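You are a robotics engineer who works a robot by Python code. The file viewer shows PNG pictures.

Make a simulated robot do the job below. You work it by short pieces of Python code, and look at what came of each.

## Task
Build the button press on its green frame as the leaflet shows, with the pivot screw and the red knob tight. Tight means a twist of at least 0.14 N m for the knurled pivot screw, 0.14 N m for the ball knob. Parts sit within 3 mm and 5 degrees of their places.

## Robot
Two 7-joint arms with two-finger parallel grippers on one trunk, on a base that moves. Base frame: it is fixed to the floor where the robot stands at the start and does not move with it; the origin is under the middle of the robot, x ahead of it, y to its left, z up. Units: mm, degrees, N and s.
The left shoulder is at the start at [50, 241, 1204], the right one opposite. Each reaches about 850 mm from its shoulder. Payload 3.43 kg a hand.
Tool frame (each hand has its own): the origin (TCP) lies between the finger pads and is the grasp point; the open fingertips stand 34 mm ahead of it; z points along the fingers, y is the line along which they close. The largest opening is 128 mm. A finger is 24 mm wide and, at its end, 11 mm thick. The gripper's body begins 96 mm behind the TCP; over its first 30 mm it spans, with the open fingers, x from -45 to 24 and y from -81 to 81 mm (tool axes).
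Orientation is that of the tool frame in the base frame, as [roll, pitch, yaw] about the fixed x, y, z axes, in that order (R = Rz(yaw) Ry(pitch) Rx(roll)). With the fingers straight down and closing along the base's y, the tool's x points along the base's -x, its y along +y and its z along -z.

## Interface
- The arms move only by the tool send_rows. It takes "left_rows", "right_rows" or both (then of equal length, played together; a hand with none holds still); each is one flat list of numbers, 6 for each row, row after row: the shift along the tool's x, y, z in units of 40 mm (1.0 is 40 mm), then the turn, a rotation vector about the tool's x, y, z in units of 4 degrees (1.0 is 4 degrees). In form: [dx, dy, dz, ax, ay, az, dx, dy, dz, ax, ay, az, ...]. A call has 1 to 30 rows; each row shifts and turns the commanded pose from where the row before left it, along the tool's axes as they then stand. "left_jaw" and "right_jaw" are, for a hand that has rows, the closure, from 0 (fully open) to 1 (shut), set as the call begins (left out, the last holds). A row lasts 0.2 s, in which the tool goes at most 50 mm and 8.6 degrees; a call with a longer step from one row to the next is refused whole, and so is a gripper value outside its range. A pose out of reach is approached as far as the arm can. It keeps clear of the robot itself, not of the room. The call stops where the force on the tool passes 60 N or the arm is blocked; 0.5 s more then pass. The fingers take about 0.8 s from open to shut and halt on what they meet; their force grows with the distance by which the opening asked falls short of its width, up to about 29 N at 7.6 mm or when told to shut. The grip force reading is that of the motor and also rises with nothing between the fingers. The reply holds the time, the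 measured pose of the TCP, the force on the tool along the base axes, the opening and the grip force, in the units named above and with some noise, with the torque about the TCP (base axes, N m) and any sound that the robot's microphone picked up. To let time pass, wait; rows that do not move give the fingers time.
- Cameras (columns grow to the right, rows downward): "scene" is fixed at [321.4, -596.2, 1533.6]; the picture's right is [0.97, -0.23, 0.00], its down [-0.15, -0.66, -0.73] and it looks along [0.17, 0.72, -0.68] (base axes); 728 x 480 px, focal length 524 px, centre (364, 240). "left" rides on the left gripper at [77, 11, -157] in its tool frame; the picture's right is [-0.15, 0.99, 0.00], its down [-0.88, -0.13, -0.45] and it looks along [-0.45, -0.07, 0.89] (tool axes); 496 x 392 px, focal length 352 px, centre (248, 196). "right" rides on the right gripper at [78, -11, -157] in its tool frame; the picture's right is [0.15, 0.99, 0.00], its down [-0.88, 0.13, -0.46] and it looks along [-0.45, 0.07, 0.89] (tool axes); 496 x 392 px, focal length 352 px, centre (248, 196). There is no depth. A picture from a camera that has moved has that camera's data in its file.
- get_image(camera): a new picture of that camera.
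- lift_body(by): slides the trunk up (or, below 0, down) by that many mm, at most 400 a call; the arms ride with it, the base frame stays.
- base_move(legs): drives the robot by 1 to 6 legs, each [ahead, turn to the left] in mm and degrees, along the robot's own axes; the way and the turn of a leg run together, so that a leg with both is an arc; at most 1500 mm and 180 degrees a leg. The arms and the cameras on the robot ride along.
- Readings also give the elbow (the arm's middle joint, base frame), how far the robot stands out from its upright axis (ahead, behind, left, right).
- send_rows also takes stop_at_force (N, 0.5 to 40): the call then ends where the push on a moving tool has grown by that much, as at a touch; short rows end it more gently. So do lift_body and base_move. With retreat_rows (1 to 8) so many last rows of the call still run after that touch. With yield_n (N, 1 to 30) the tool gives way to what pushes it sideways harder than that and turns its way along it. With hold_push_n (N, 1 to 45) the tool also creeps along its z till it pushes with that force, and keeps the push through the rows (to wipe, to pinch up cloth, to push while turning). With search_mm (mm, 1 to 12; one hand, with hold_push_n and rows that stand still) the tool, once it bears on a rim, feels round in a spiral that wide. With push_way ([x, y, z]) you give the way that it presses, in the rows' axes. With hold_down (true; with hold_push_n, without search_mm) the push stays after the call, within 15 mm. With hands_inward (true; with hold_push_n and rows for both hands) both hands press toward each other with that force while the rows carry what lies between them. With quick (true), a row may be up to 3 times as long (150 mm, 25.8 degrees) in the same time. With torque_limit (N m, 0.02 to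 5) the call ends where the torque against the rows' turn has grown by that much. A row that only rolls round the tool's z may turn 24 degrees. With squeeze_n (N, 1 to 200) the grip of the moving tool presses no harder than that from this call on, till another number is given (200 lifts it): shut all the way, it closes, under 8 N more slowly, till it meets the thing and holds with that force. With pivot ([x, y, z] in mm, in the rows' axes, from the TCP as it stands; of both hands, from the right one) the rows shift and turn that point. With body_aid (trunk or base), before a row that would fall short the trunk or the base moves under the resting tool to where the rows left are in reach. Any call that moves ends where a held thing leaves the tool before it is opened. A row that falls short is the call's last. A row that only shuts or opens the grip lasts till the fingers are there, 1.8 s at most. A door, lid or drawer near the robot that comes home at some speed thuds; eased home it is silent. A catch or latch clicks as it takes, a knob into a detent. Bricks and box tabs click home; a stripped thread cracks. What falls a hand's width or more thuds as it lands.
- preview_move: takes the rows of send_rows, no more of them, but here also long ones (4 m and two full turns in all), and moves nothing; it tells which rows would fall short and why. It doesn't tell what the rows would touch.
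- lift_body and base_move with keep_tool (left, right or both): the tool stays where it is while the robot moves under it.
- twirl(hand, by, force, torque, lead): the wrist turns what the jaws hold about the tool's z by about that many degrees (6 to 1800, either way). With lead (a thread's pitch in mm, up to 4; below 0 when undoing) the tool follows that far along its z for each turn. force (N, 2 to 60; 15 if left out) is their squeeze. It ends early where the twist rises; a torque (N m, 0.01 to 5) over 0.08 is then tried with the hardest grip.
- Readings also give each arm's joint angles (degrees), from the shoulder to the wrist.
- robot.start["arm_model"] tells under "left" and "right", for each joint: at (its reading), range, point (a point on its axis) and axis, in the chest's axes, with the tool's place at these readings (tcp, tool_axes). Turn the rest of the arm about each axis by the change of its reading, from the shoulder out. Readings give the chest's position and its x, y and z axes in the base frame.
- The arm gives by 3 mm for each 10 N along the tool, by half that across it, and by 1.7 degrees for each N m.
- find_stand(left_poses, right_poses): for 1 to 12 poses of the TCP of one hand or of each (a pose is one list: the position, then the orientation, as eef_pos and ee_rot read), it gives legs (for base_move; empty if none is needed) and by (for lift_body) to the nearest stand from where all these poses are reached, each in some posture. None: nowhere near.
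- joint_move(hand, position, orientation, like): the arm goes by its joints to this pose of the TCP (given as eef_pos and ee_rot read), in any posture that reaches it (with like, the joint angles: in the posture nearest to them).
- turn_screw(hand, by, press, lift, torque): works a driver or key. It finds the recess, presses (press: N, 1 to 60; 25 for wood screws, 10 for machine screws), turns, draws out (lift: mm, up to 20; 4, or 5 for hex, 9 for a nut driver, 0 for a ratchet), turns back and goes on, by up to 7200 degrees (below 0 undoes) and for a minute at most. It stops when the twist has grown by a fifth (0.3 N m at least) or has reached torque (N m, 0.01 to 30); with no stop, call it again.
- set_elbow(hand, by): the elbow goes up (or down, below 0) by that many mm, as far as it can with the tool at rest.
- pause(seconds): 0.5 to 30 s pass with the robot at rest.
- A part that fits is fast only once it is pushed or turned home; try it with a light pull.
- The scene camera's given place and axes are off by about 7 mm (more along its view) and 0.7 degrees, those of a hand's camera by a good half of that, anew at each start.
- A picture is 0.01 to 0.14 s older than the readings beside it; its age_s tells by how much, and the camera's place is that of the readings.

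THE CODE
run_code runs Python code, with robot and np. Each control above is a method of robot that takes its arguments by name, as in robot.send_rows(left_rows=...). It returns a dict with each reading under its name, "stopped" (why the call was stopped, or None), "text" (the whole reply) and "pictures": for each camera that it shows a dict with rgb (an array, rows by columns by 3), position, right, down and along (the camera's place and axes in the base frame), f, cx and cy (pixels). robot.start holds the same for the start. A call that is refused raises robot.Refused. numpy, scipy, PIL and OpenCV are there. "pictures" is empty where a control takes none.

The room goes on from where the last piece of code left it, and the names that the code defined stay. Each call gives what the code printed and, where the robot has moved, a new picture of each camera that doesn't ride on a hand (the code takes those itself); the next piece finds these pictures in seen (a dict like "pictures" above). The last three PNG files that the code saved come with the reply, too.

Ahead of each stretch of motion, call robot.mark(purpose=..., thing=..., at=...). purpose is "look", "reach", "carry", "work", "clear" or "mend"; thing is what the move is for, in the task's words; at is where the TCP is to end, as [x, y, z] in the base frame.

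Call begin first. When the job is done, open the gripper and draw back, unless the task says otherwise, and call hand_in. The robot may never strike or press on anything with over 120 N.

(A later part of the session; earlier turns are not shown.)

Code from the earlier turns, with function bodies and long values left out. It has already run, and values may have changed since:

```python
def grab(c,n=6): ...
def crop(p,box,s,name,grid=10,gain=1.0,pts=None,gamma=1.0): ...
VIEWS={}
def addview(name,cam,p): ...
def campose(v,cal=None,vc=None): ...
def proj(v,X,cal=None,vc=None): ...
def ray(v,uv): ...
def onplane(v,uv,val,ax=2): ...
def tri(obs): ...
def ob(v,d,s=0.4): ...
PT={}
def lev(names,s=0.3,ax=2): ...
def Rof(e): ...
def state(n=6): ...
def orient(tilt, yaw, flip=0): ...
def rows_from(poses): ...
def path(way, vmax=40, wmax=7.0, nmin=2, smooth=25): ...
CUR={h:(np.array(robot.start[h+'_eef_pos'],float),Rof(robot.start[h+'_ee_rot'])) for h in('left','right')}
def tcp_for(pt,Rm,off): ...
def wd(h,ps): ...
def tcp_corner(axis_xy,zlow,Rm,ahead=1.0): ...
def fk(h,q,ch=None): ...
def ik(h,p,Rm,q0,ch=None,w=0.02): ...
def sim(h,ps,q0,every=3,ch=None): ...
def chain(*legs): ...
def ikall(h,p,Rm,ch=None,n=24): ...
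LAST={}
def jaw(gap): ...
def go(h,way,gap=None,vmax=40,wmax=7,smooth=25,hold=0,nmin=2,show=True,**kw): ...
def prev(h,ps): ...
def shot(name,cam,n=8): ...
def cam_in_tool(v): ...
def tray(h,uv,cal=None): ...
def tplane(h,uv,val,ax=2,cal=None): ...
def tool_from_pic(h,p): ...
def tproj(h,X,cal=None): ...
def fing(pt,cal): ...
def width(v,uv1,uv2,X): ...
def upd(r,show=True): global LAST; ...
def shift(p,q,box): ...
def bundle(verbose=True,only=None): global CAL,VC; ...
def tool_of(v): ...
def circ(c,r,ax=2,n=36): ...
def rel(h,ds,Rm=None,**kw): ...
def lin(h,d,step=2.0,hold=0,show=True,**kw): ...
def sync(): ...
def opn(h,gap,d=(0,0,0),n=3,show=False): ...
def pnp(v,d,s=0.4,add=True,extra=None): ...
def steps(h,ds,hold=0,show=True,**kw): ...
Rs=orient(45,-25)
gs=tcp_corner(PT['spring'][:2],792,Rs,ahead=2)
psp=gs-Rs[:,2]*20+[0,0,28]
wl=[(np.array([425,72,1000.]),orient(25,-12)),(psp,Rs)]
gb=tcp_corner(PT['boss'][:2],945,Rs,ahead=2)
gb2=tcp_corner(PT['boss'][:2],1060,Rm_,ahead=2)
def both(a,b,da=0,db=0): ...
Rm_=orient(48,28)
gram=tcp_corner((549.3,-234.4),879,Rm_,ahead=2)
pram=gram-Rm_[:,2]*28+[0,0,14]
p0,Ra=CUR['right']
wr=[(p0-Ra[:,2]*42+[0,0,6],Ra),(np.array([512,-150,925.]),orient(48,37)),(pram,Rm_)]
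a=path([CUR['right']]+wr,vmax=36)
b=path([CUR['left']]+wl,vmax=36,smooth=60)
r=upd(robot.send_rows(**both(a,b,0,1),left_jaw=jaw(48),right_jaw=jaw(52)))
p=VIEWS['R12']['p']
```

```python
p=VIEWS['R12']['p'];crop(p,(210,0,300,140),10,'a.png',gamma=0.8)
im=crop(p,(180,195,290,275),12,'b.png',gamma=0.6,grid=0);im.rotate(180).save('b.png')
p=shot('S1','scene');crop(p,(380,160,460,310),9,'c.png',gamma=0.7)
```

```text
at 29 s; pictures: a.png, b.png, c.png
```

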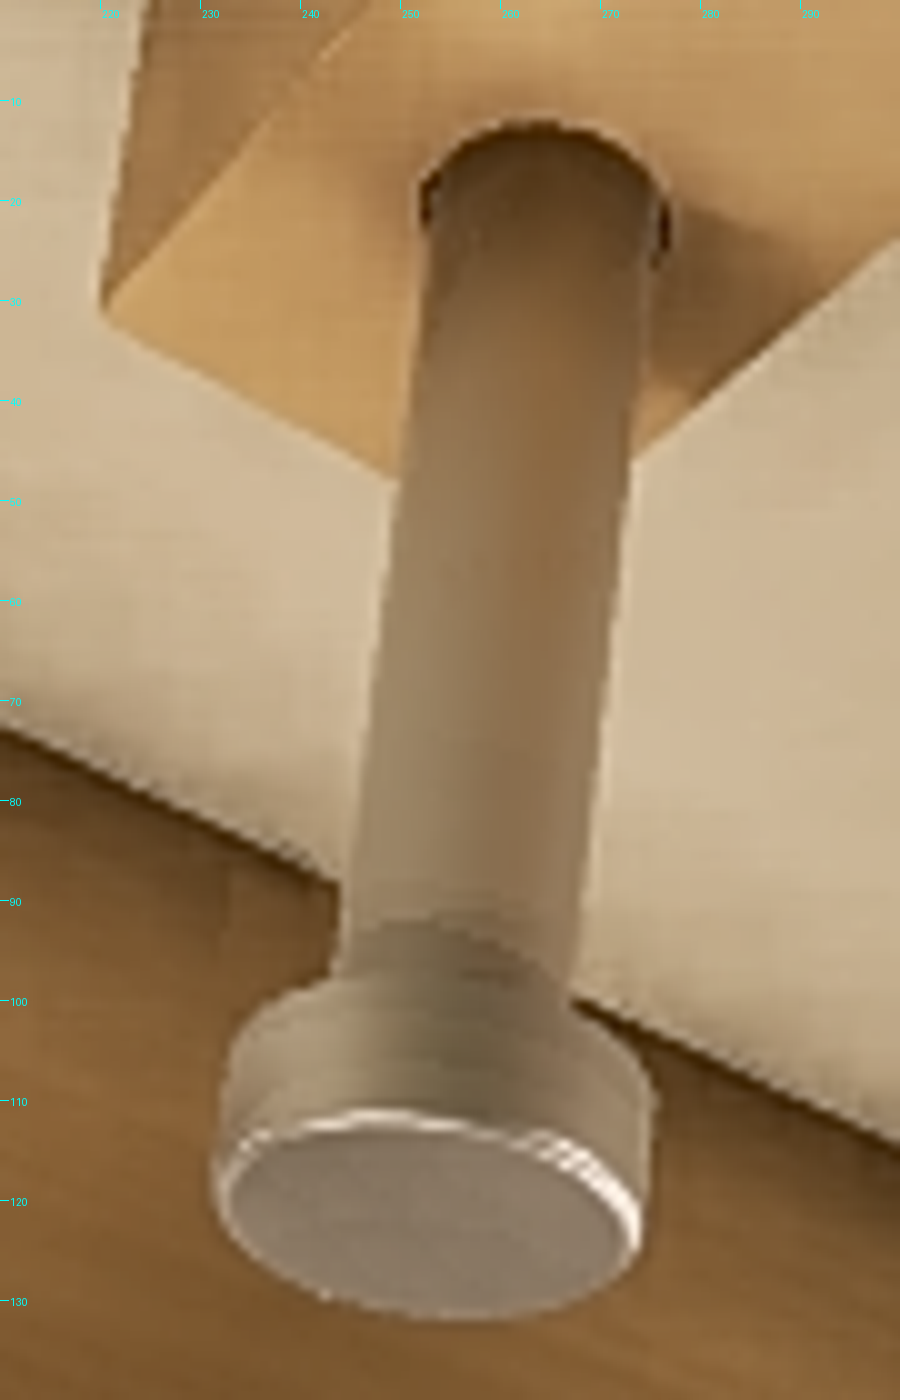

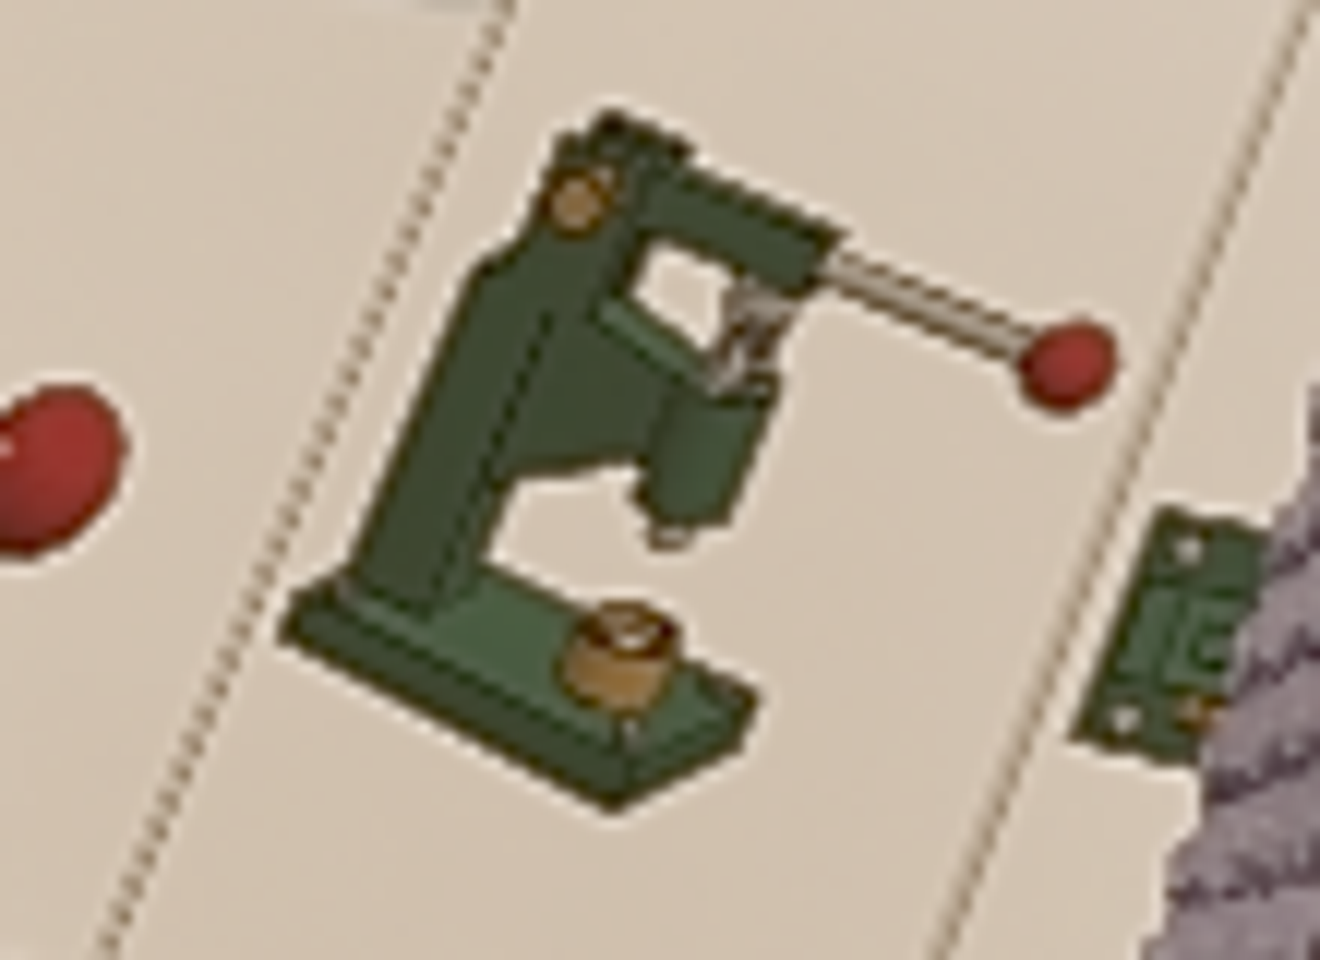

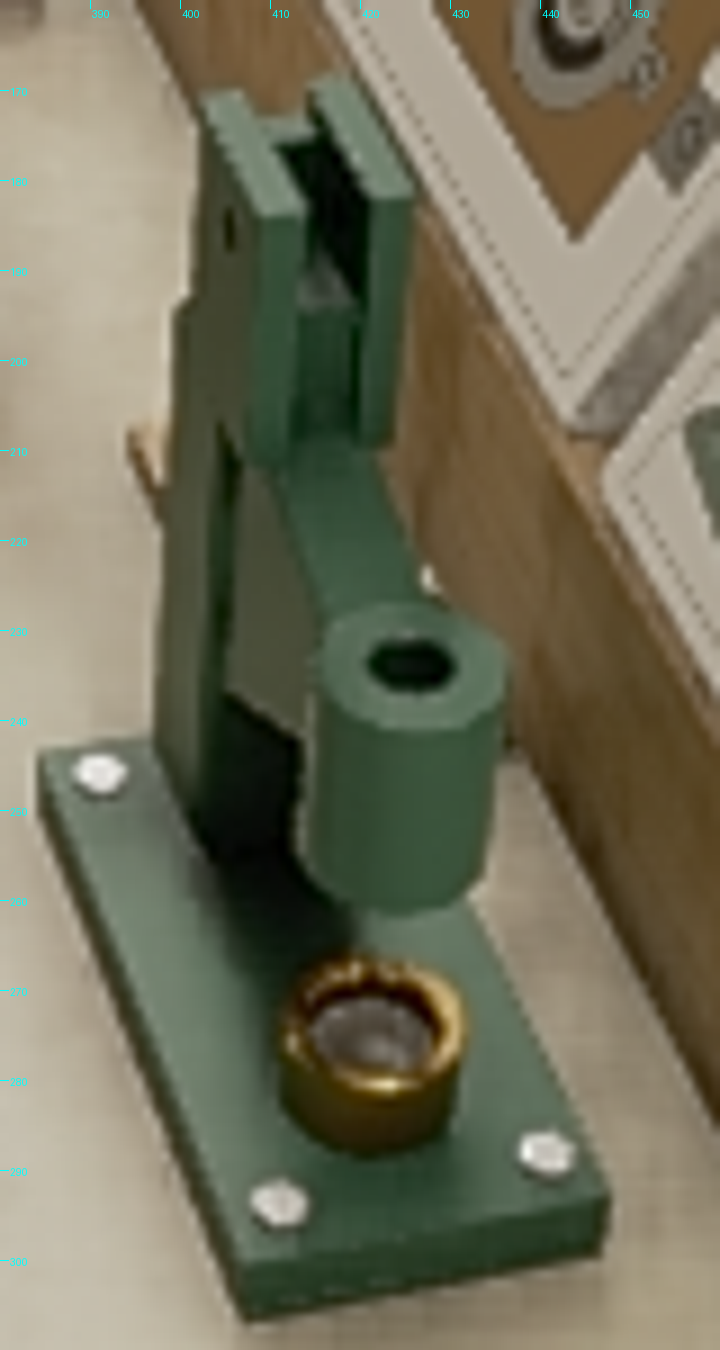

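```python
ob('L2',dict(nfb=(250,143.8),nf=(251.8,163.3),nb=(465.3,91.3),bnf=(269.2,168.2),bnb=(442.6,112.2),spring=(243.9,125.3),lf1=(83.3,95),lf2=(102.7,104.7),rk4=(104,231.3),ramtop=(66,302.7),ramhole=(70,231.2)),0.5)
ob('R12',dict(nfb=(442.4,110.5),nf=(443.6,125.8),ff=(380.2,146.3),bnf=(439.8,136),bff=(393.2,150.2),boss=(431.4,245.6),piv=(483.9,300.8),rk3=(220,30.8),ramtop=(252.8,122),ramhole=(264.5,21.3)),0.5)
ob('S0',dict(ramtop=(457.8,385.6),ramhole=(452.3,415)),0.6)
bundle(only=['hole','boss','piv','spring','ramtop','ramhole','c1','c2','c3','c1b','lb1','lf1','screw','ball','nfb'])
tl,Rl=tool_of('L2');print(tl,CUR['left'][0]);print('spring bottom',onplane('L2',(240,87.5),781.5))
print('slot floor front',onplane('R12',(461.5,288.8),594.8,0))
gs=tcp_corner(PT['spring'][:2],792,Rs,ahead=2)
d=gs-tl;print(d)
rel('left',[d+[-3,1.5,16],d],Rm=Rs,vmax=18,smooth=10)
p=shot('L3','left');crop(p,(60,60,496,300),3,'a.png',grid=20,gamma=0.8,pts=[proj('L3',v) for v in PT.values()])
```

```text
cost 57.338029388296576 {'scene': array([6.02, 0.03, 4.54, 0.41, 0.43, 0.6 ]), 'left': array([-1.19, -3.58,  2.71,  0.02,  0.07, -0.06]), 'right': array([ 1.24,  2.23,  2.61,  0.2 , -0.28,  0.09])}
{'L0': array([-0.69, -0.39,  0.46,  0.03, -0.07, -0.  ]), 'L2': array([-0.2 , -0.18,  0.33, -0.02,  0.04, -0.02]), 'R0': array([-0.18, -0.08, -1.23,  0.  ,  0.01,  0.  ]), 'R1': array([ 1.08, -0.49, -0.17,  0.05, -0.  ,  0.  ]), 'R12': array([-0.54,  0.2 ,  0.29, -0.01, -0.11,  0.01]), 'R3': array([-0.41,  0.23,  0.51,  0.  ,  0.  , -0.02]), 'R4': array([ 0.73, -0.54, -0.03,  0.  ,  0.  , -0.06]), 'R5': array([ 0.01,  0.47,  0.9 ,  0.02, -0.01,  0.03]), 'R7': array([-0.16, -0.19, -0.52,  0.07,  0.  ,  0.05]), 'R9': array([ 0.12,  0.75,  0.15, -0.09,  0.06,  0.01])}
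ball [ 448.45 -149.59  794.33] sd [0.69 0.67 0.69] err S0:0.2 L0:0.3 R0:0.2 R1:0.3 R3:0.3
boss [595.02  45.22 920.77] sd [0.75 0.72 0.73] err S0:0.5 L0:0.1 R12:0.3
c1 [579.03 105.22 989.18] sd [1.06 0.91 0.94] err S0:0.1 L0:0.1
c1b [579.17 145.   989.21] sd [1.1  0.97 0.95] err S0:0.6 L0:0.3
c2 [588.63 105.07 989.22] sd [1.15 0.92 0.95] err S0:0.7 L0:0.5
c3 [600.9  104.62 989.16] sd [1.12 0.93 0.94] err S0:0.3 L0:0.3
hole [595.01  45.21 800.55] sd [0.74 0.72 0.67] err S0:0.1 L0:0.1 R0:0.1 R4:0.3 R5:0.4
lb1 [403.9  104.64 808.23] sd [0.7  0.94 0.68] err S0:0.2 L0:0.6 R7:0.3
lf1 [403.8   -4.46 808.41] sd [0.6  0.67 0.63] err S0:0.1 L0:1.3 R0:1.4 R1:0.5 R7:0.2 L2:0.5
nfb [555.75   5.84 781.1 ] sd [0.71 0.65 0.66] err S0:0.4 L0:0.3 R0:0.1 R1:0.3 R3:0.2 R4:0.2 R5:0.3 R7:0.2 R9:0.4 L2:0.5 R12:0.6
piv [579.09 122.18 972.84] sd [0.86 0.87 0.78] err S0:0.6 L0:0.4 R12:0.2
ramhole [ 549.55 -234.52  810.6 ] sd [0.93 0.74 0.85] err L2:0.2 R12:0.0 S0:0.5
ramtop [ 549.23 -234.31  889.23] sd [0.91 0.75 0.72] err L2:0.2 R12:0.1 S0:0.5
screw [ 419.51 -234.34  825.67] sd [0.72 0.67 0.66] err S0:0.3 L0:0.2 R0:0.3 R1:0.4 R3:0.3
spring [482.84  41.59 809.26] sd [0.68 0.68 0.66] err S0:0.2 L0:0.3 R0:0.3 R1:0.5 R3:0.2 R4:0.7 L2:0.4
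[455.88  54.58 867.35] [455.34  55.49 867.54]
spring bottom [482.57  41.89 781.5 ]
slot floor front [594.8  105.43 961.78]
[ 11.05  -5.57 -42.83]
t 30.8 stopped None chest [-0.5, -0.4, 1206.6] [1.1, -1.8, -0.1]
left [465.78  50.5  824.63] [465.8, 49.8, 824.6] [-180.0, 44.9, 155.4] F [-0.6, 0.4, 0.3] T [-0.02, -0.01, 0.01] gap 48.1 0.1 q [  75.   32. -117.  115.   10.  -58.   94.]
right [ 513.3  -253.46  945.2 ] [513.4, -253.7, 945.0] [-179.9, 47.9, -151.8] F [-0.8, -0.6, -0.2] T [-0.03, 0.02, -0.01] gap 51.9 0.0 q [  68.   75.  -86.  120. -129.   35. -146.]
["left joints allow a turn about the tool's z of: [300.0, -170.0]"]
err [-0.6   0.59 -0.08] [-0.02 -0.03  0.37]
at 31 s; pictures: scene, a.png
```

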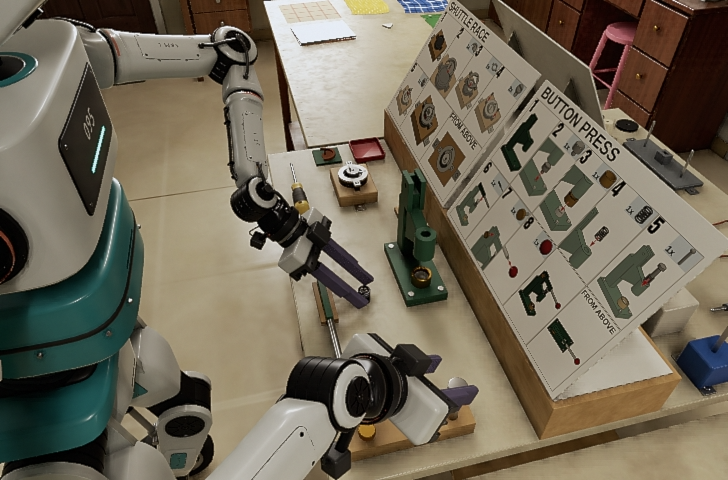

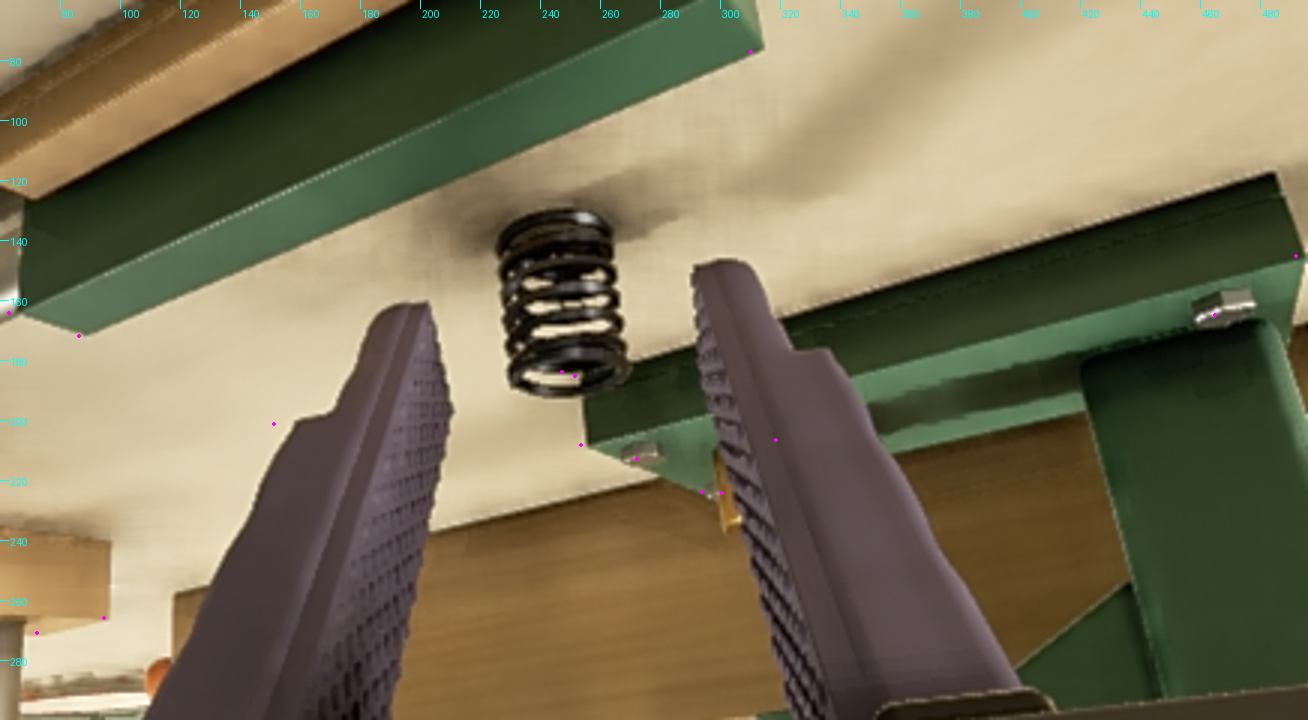

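```python
r=upd(robot.send_rows(left_rows=[0.]*6,left_jaw=1.0,squeeze_n=14))
p=shot('L4','left');crop(p,(200,115,310,225),10,'a.png',gamma=0.7);crop(p,(55,60,496,280),3,'b.png',gamma=0.8)
print(shift(VIEWS['L3']['p'],p,(60,120,150,180)),shift(VIEWS['L3']['p'],p,(420,110,496,190)))
crop(VIEWS['L3']['p'],(215,115,325,225),10,'c.png',gamma=0.7)
```

```text
t 32.3 stopped None chest [-0.5, -0.4, 1206.6] [1.1, -1.8, -0.1]
left [465.78  50.51 824.51] [465.8, 49.8, 824.5] [-180.0, 44.9, 155.4] F [0.03, 0.03, -0.14] T [-0.01, 0.02, 0.0] gap 23.1 13.0 q [  75.   32. -117.  115.   10.  -58.   94.]
right [ 513.31 -253.51  945.2 ] [513.4, -253.8, 945.0] [-179.9, 47.9, -151.9] F [-0.23, 0.09, -0.2] T [0.01, 0.02, 0.02] gap 51.9 0.0 q [  68.   75.  -86.  120. -129.   35. -146.]
["left joints allow a turn about the tool's z of: [300.0, -170.0]"]
(array([0.04, 0.18], dtype=float32), 0.9966492108362747) (array([0.08, 0.21], dtype=float32), 0.9989338671822893)
at 32 s; pictures: scene, a.png, b.png, c.png
```

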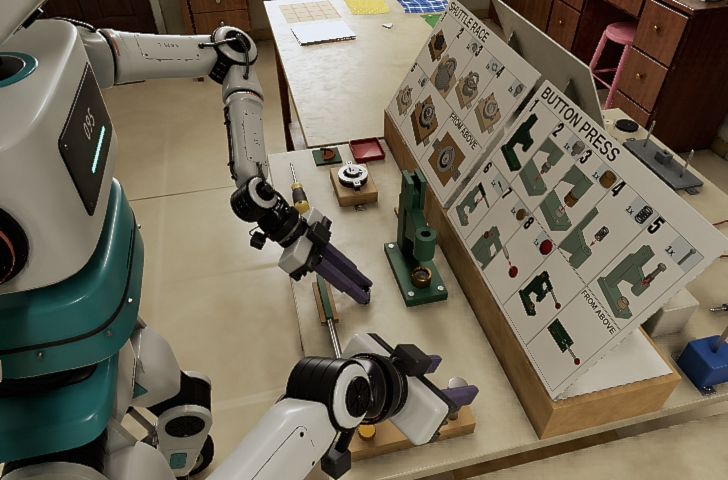

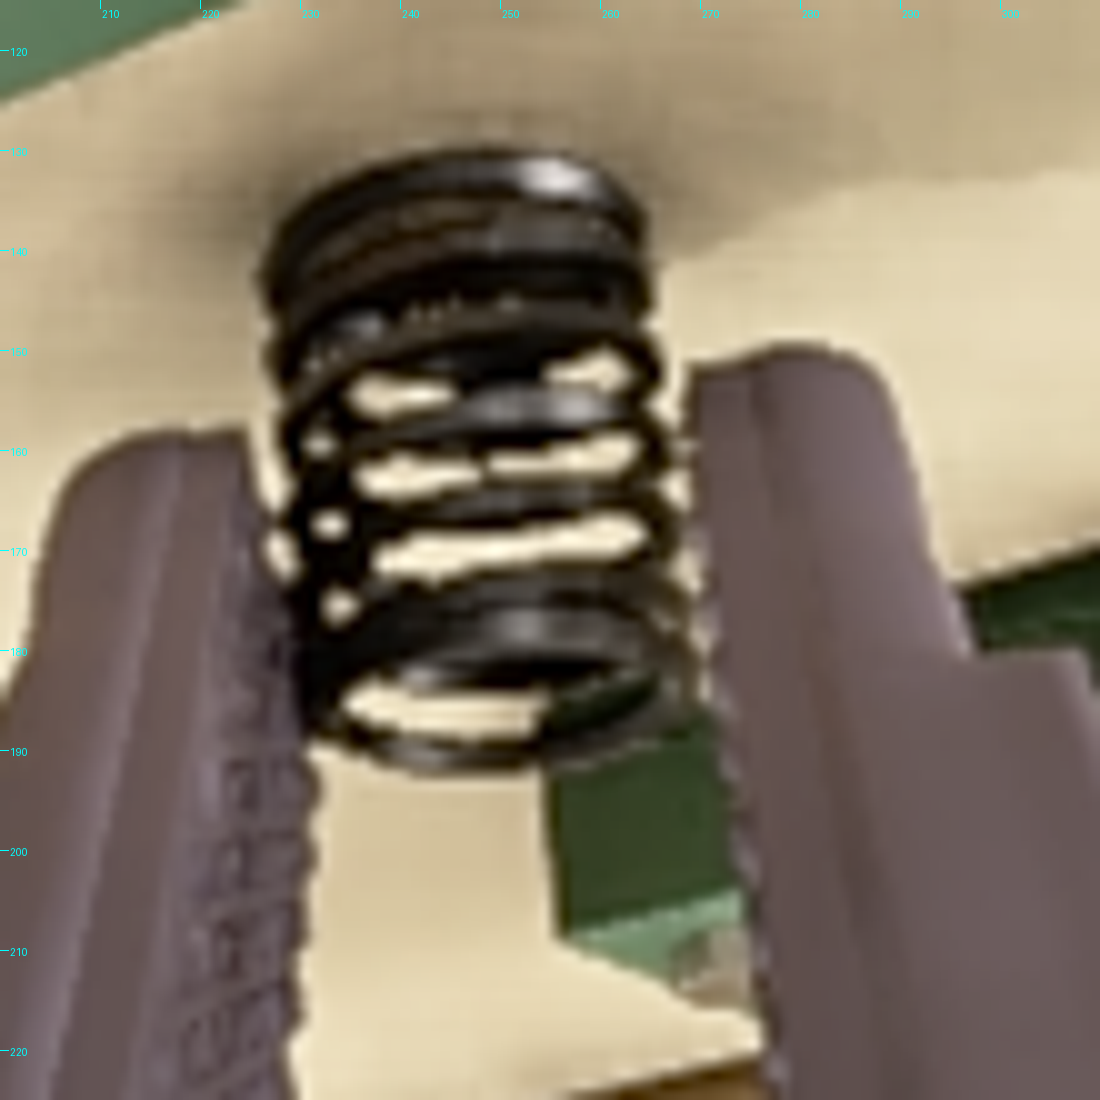

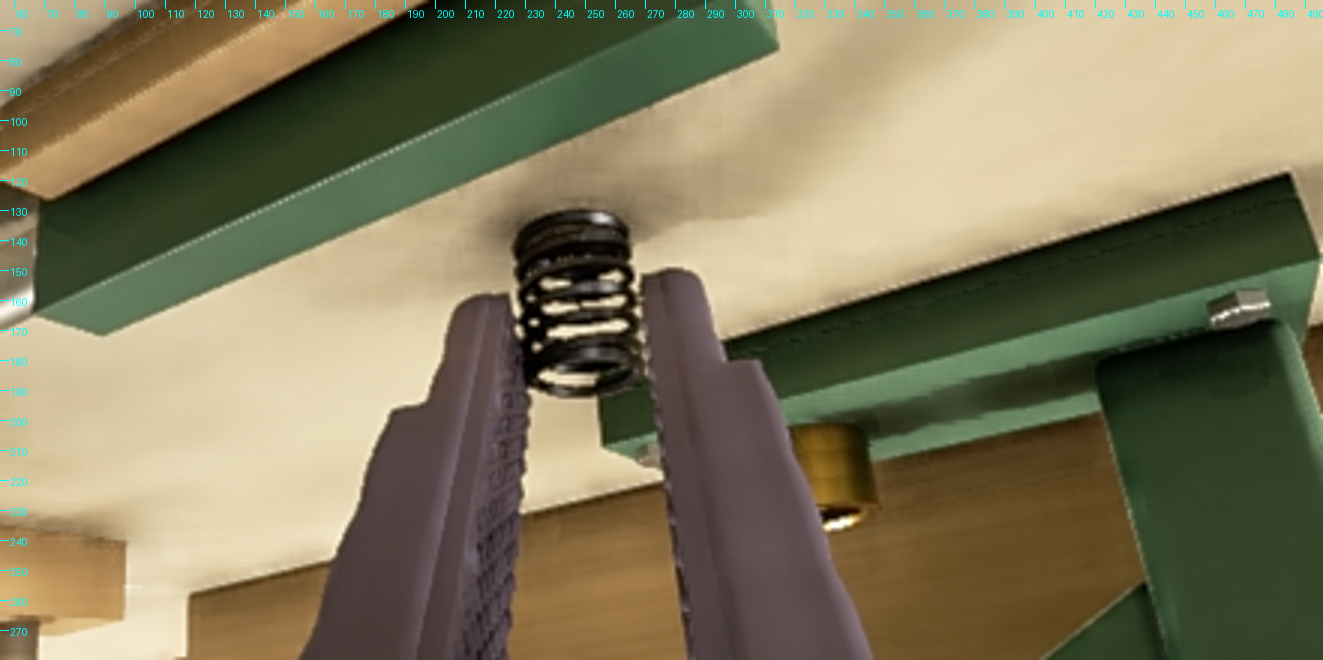

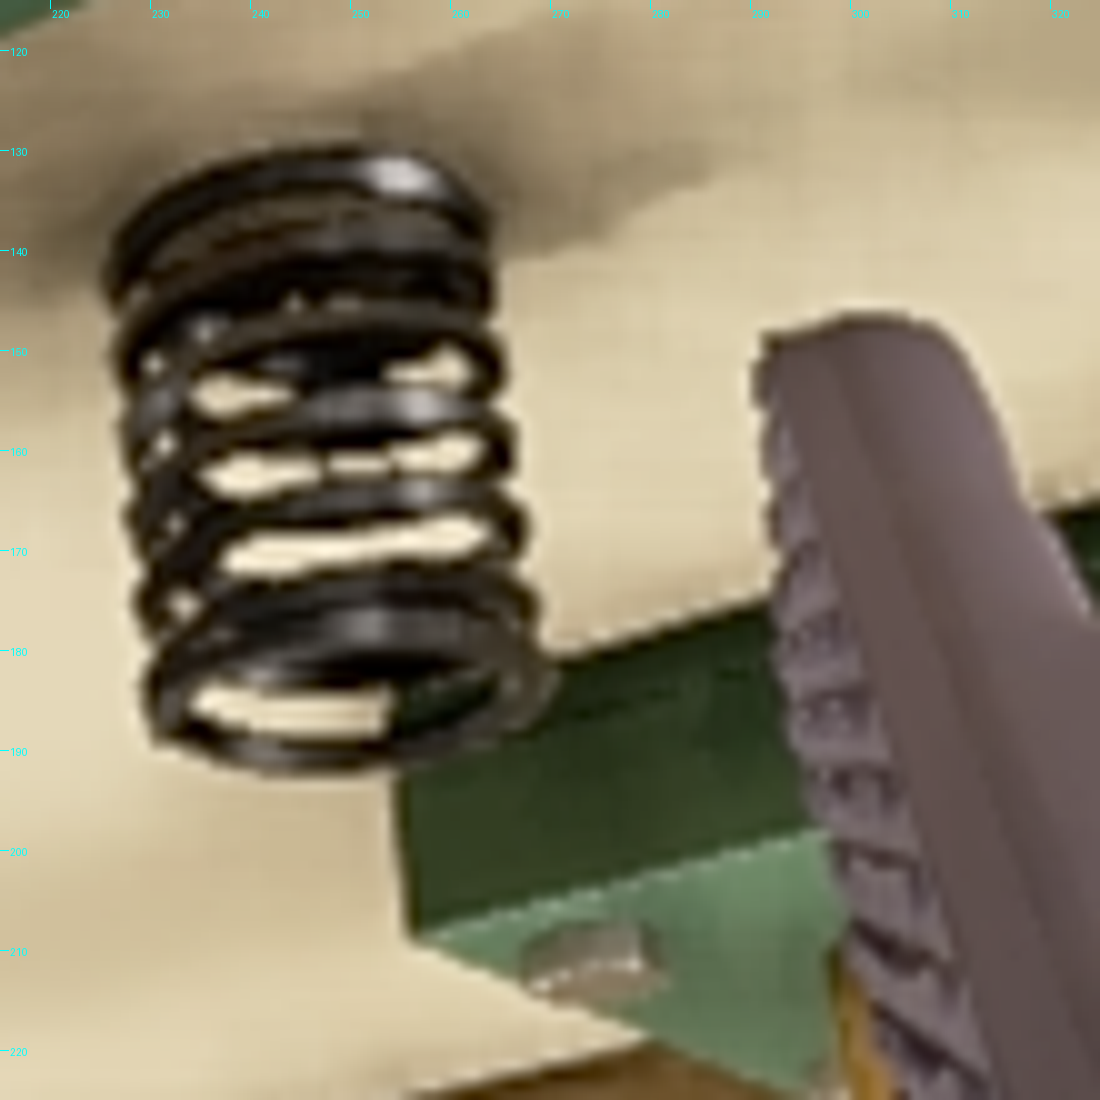

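```python
tl,Rl=pnp('L3',dict(nf=(255.7,208.4),bnf=(274.2,213),lf1=(66.3,164.4),lf2=(89.5,171.3),lb2=(314.5,75.7),nb=(494.5,146),bnb=(468.3,164.7),spring=(249.7,184.7),rk4=(96.7,265.7)),0.6)
sp_t=Rl.T@(PT['spring']-tl)+[0,0.2,0];print('spring top in tool',sp_t,tproj('left',sp_t),tl)
SPH=PT['spring'][2]-781.0
d=PT['boss']+[0,0,SPH+4]-(tl+Rl@sp_t);print(d,SPH)
p0,Ra=CUR['left']
b=path([(p0,Ra),(p0+[0,0,40],Ra),(p0+[d[0]*.45,d[1]*.5,d[2]+6],Ra),(p0+d+[-8,0,4],Ra),(p0+d,Ra)],vmax=30,smooth=30)
tr,Rr_=tool_of('R12')
gram=tcp_corner(PT['ramtop'][:2],PT['ramtop'][2]-13,Rm_,ahead=2.5);dr=gram-tr;print(dr)
p1=CUR['right'][0]
a=path([CUR['right'],(p1+dr+[-5,-2.5,8],Rm_),(p1+dr,Rm_)],vmax=12,smooth=8)
robot.mark(purpose='carry',thing='spring',at=list(map(float,p0+d-[0,0,4])))
r=upd(robot.send_rows(**both(a,b)))
p=shot('L5','left');crop(p,(100,0,496,320),3,'a.png',grid=20,gamma=0.7,pts=[proj('L5',v) for v in PT.values()])
p=shot('R13','right');crop(p,(150,0,496,320),3,'b.png',grid=20,gamma=0.8,pts=[proj('R13',v) for v in PT.values()])
```

```text
L3 [-1.19  0.24  0.17  0.04 -0.07 -0.03] {'nf': [0.0, -0.0], 'bnf': [0.3, 0.1], 'lf1': [-0.3, -0.4], 'lf2': [-0.0, 0.3], 'lb2': [0.0, 0.8], 'nb': [0.4, -0.8], 'bnb': [-0.6, 0.2], 'spring': [0.3, -0.9], 'rk4': [-0.4, 0.2]}
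spring top in tool [-2.94  0.03 24.6 ] [250.36 183.79] [465.22  49.89 824.58]
[112.1    3.45 143.77] 28.260002431525322
[ 17.71  10.26 -38.01]
t 34.7 stopped None chest [-0.2, -1.1, 1204.1] [1.1, -1.8, -0.1]
left [579.14  52.52 964.97] [579.1, 52.5, 965.1] [-180.0, 44.9, 155.4] F [0.2, -0.9, 0.4] T [-0.03, 0.02, 0.02] gap 23.1 13.1 q [  97.   32. -111.  105.   46.  -48.   72.]
right [ 531.46 -243.62  905.91] [530.9, -244.0, 905.9] [179.7, 48.1, -152.2] F [-0.4, -0.4, 0.5] T [-0.02, 0.02, -0.01] gap 51.9 0.1 q [  62.   69.  -85.  114. -134.   32. -144.]
["left joints allow a turn about the tool's z of: [280.0, -180.0]", "right joints allow a turn about the tool's z of: [360.0, -70.0]"]
at 35 s; pictures: scene, a.png, b.png
```

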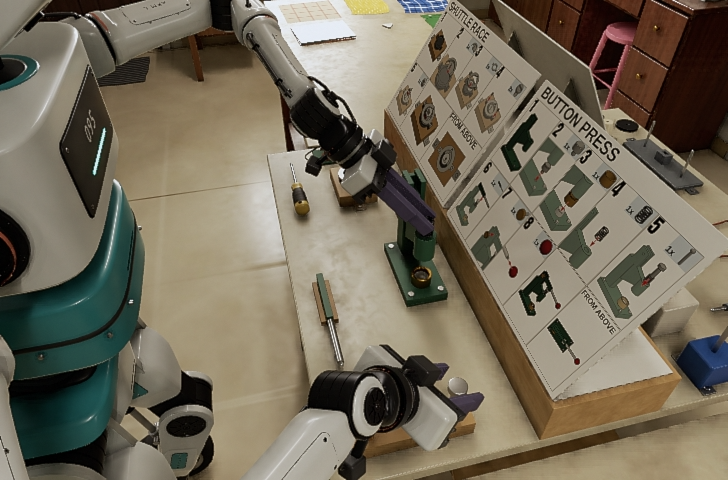

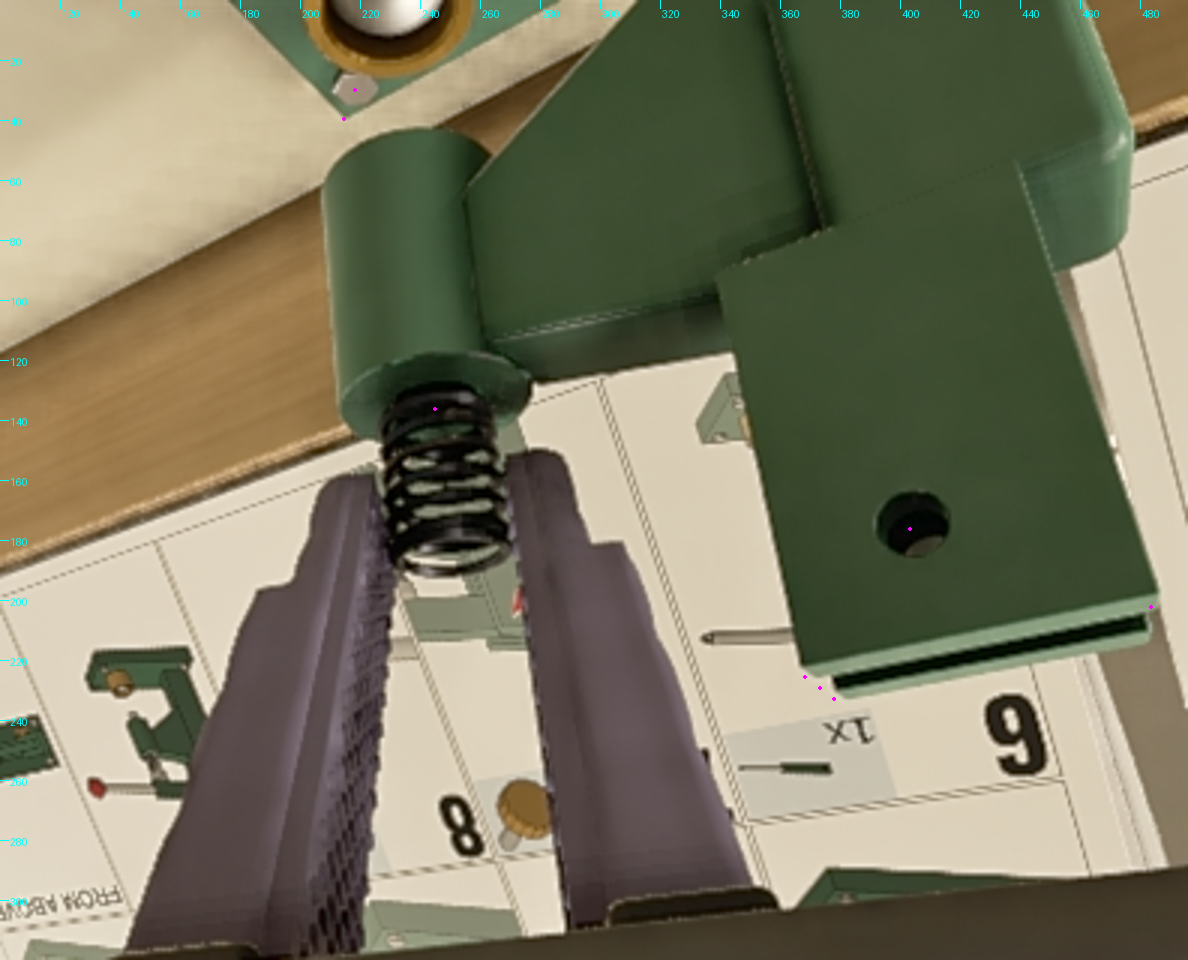

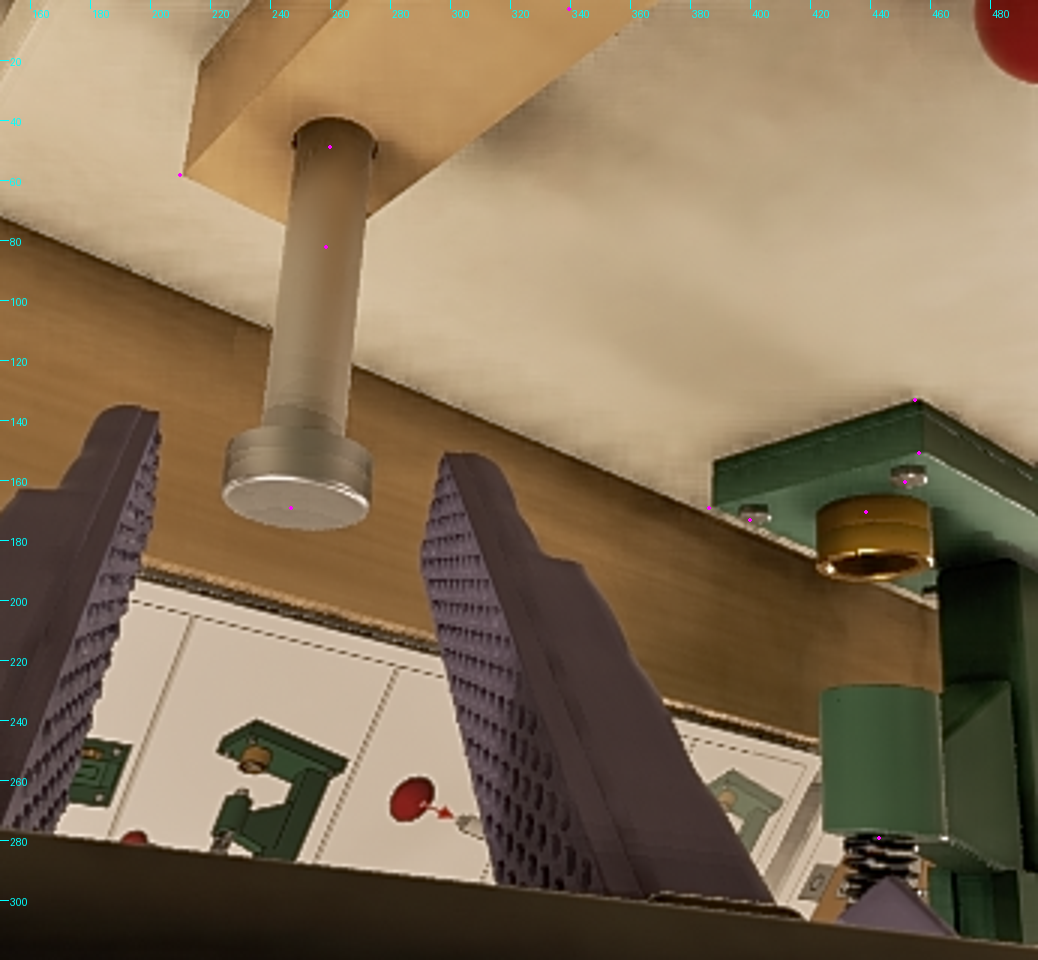

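```python
crop(VIEWS['L5']['p'],(195,100,295,205),12,'a.png',gamma=0.55)
crop(VIEWS['R13']['p'],(415,255,480,315),16,'b.png',gamma=0.6)
crop(VIEWS['L5']['p'],(325,40,496,245),6,'c.png',gamma=0.55)
```

```text
at 35 s; pictures: a.png, b.png, c.png
```

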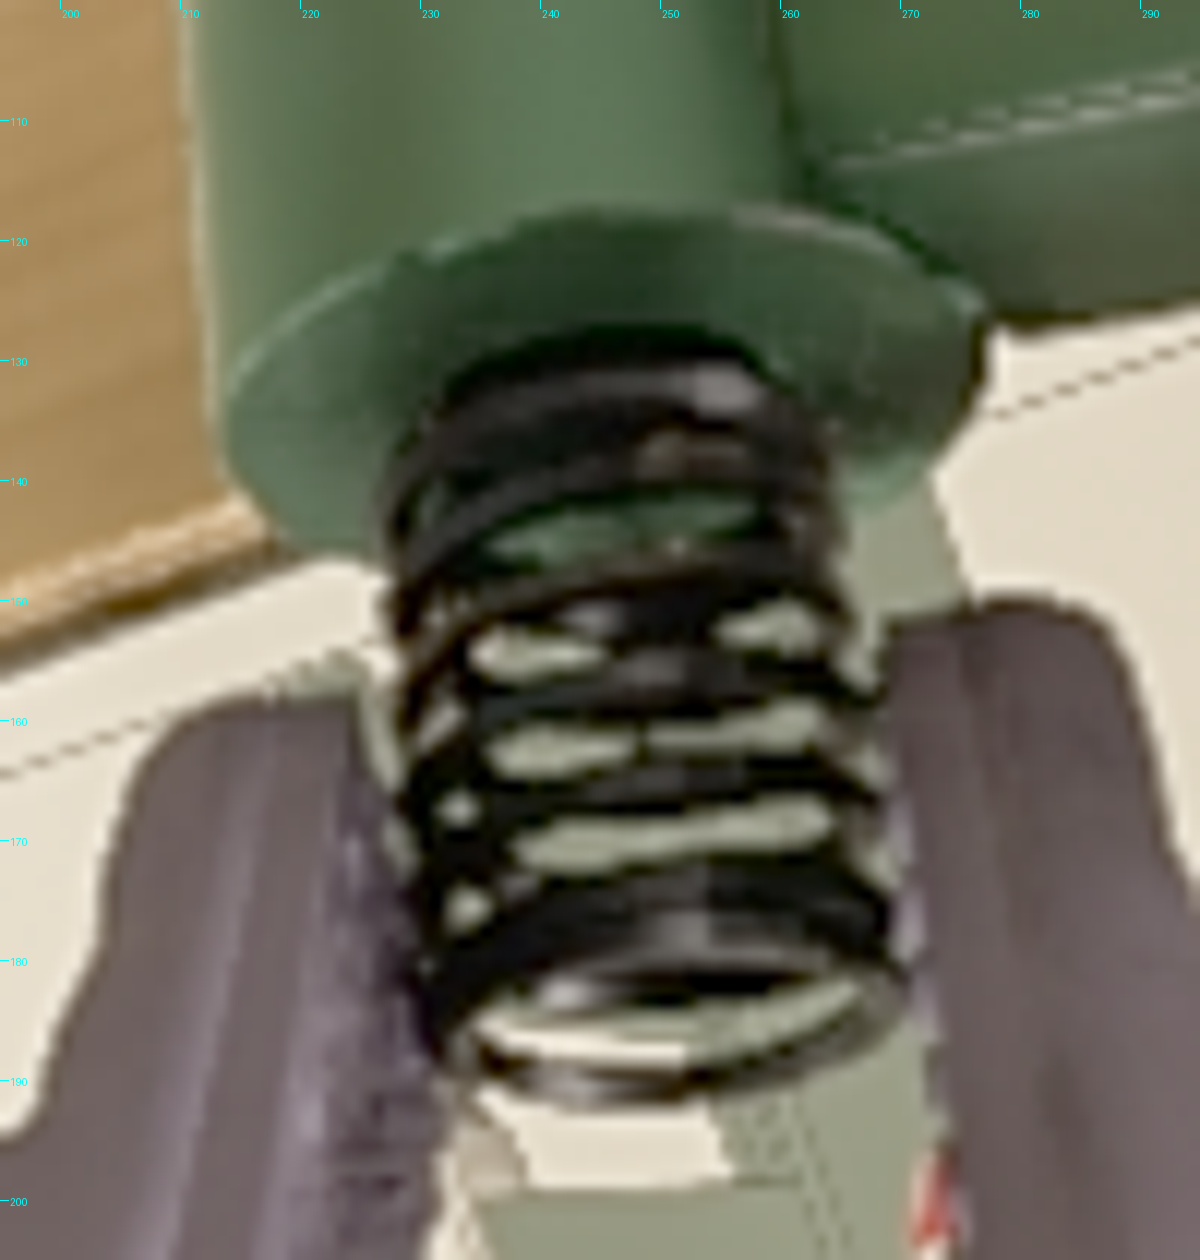

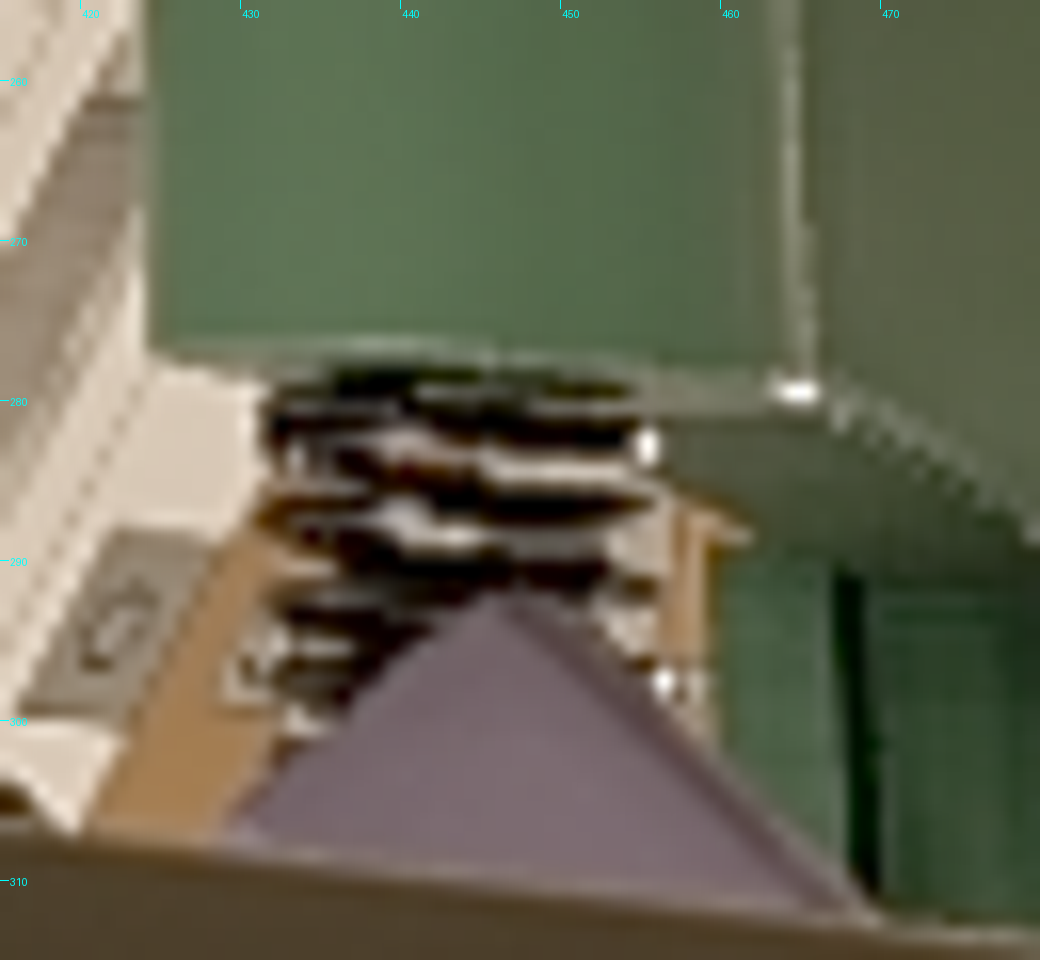

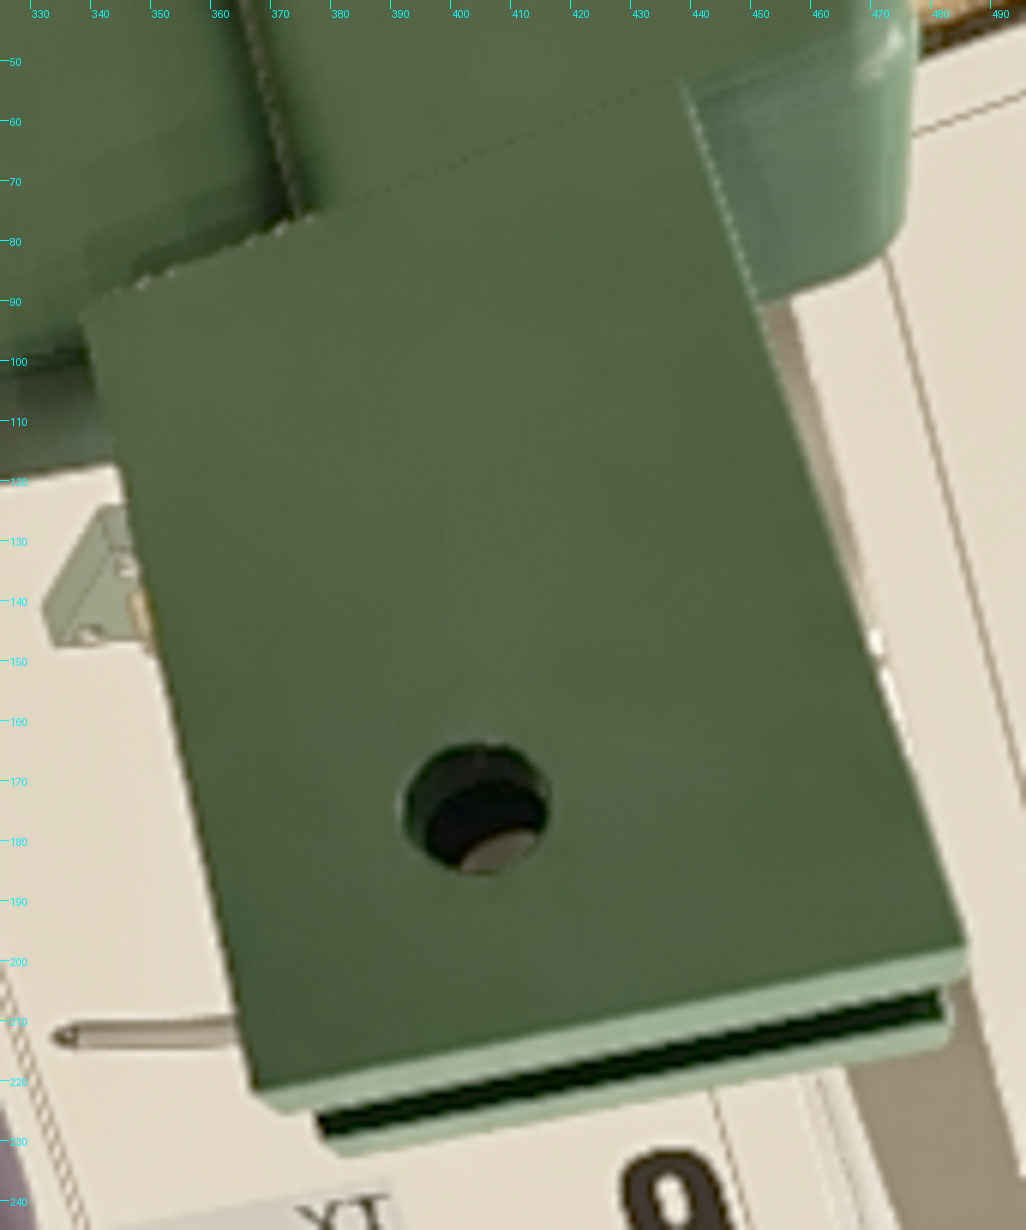

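```python
ob('L5',dict(c1=(366.8,221.8),c1b=(486.2,197),piv=(404.3,174.8),boss=(245.2,134),bff=(218.3,29.5),ff=(215,38.8)),0.5)
ob('L5',dict(c2=(372,225.3),c3=(379,230.3)),0.9)
steps('left',[(-0.9,0.45,-0.3),(0,0,-0.8),(0,0,-0.8),(0,0,-0.6)],hold=2,stop_at_force=2.5)
crop(shot('L6','left'),(195,100,295,205),10,'a.png',gamma=0.55)
crop(shot('R14','right'),(415,255,480,315),16,'b.png',gamma=0.6)
```

```text
t 36.1 stopped None chest [-0.3, -1.0, 1204.1] [1.1, -1.8, -0.1]
left [577.52  53.19 965.07] [577.3, 53.7, 964.6] [-180.0, 44.9, 155.4] F [-0.2, 0.0, -0.08] T [0.0, 0.01, 0.02] gap 23.1 12.9 q [  96.   32. -111.  106.   45.  -48.   72.]
right [ 531.39 -243.4   905.86] [530.9, -243.8, 905.9] [179.7, 48.1, -152.2] F [0.27, 0.29, -0.01] T [0.0, 0.02, 0.01] gap 51.9 0.0 q [  62.   69.  -85.  114. -134.   32. -144.]
["left joints allow a turn about the tool's z of: [280.0, -180.0]"]
moved [-1.8  1.2 -0.5]
at 36 s; pictures: scene, a.png, b.png
```

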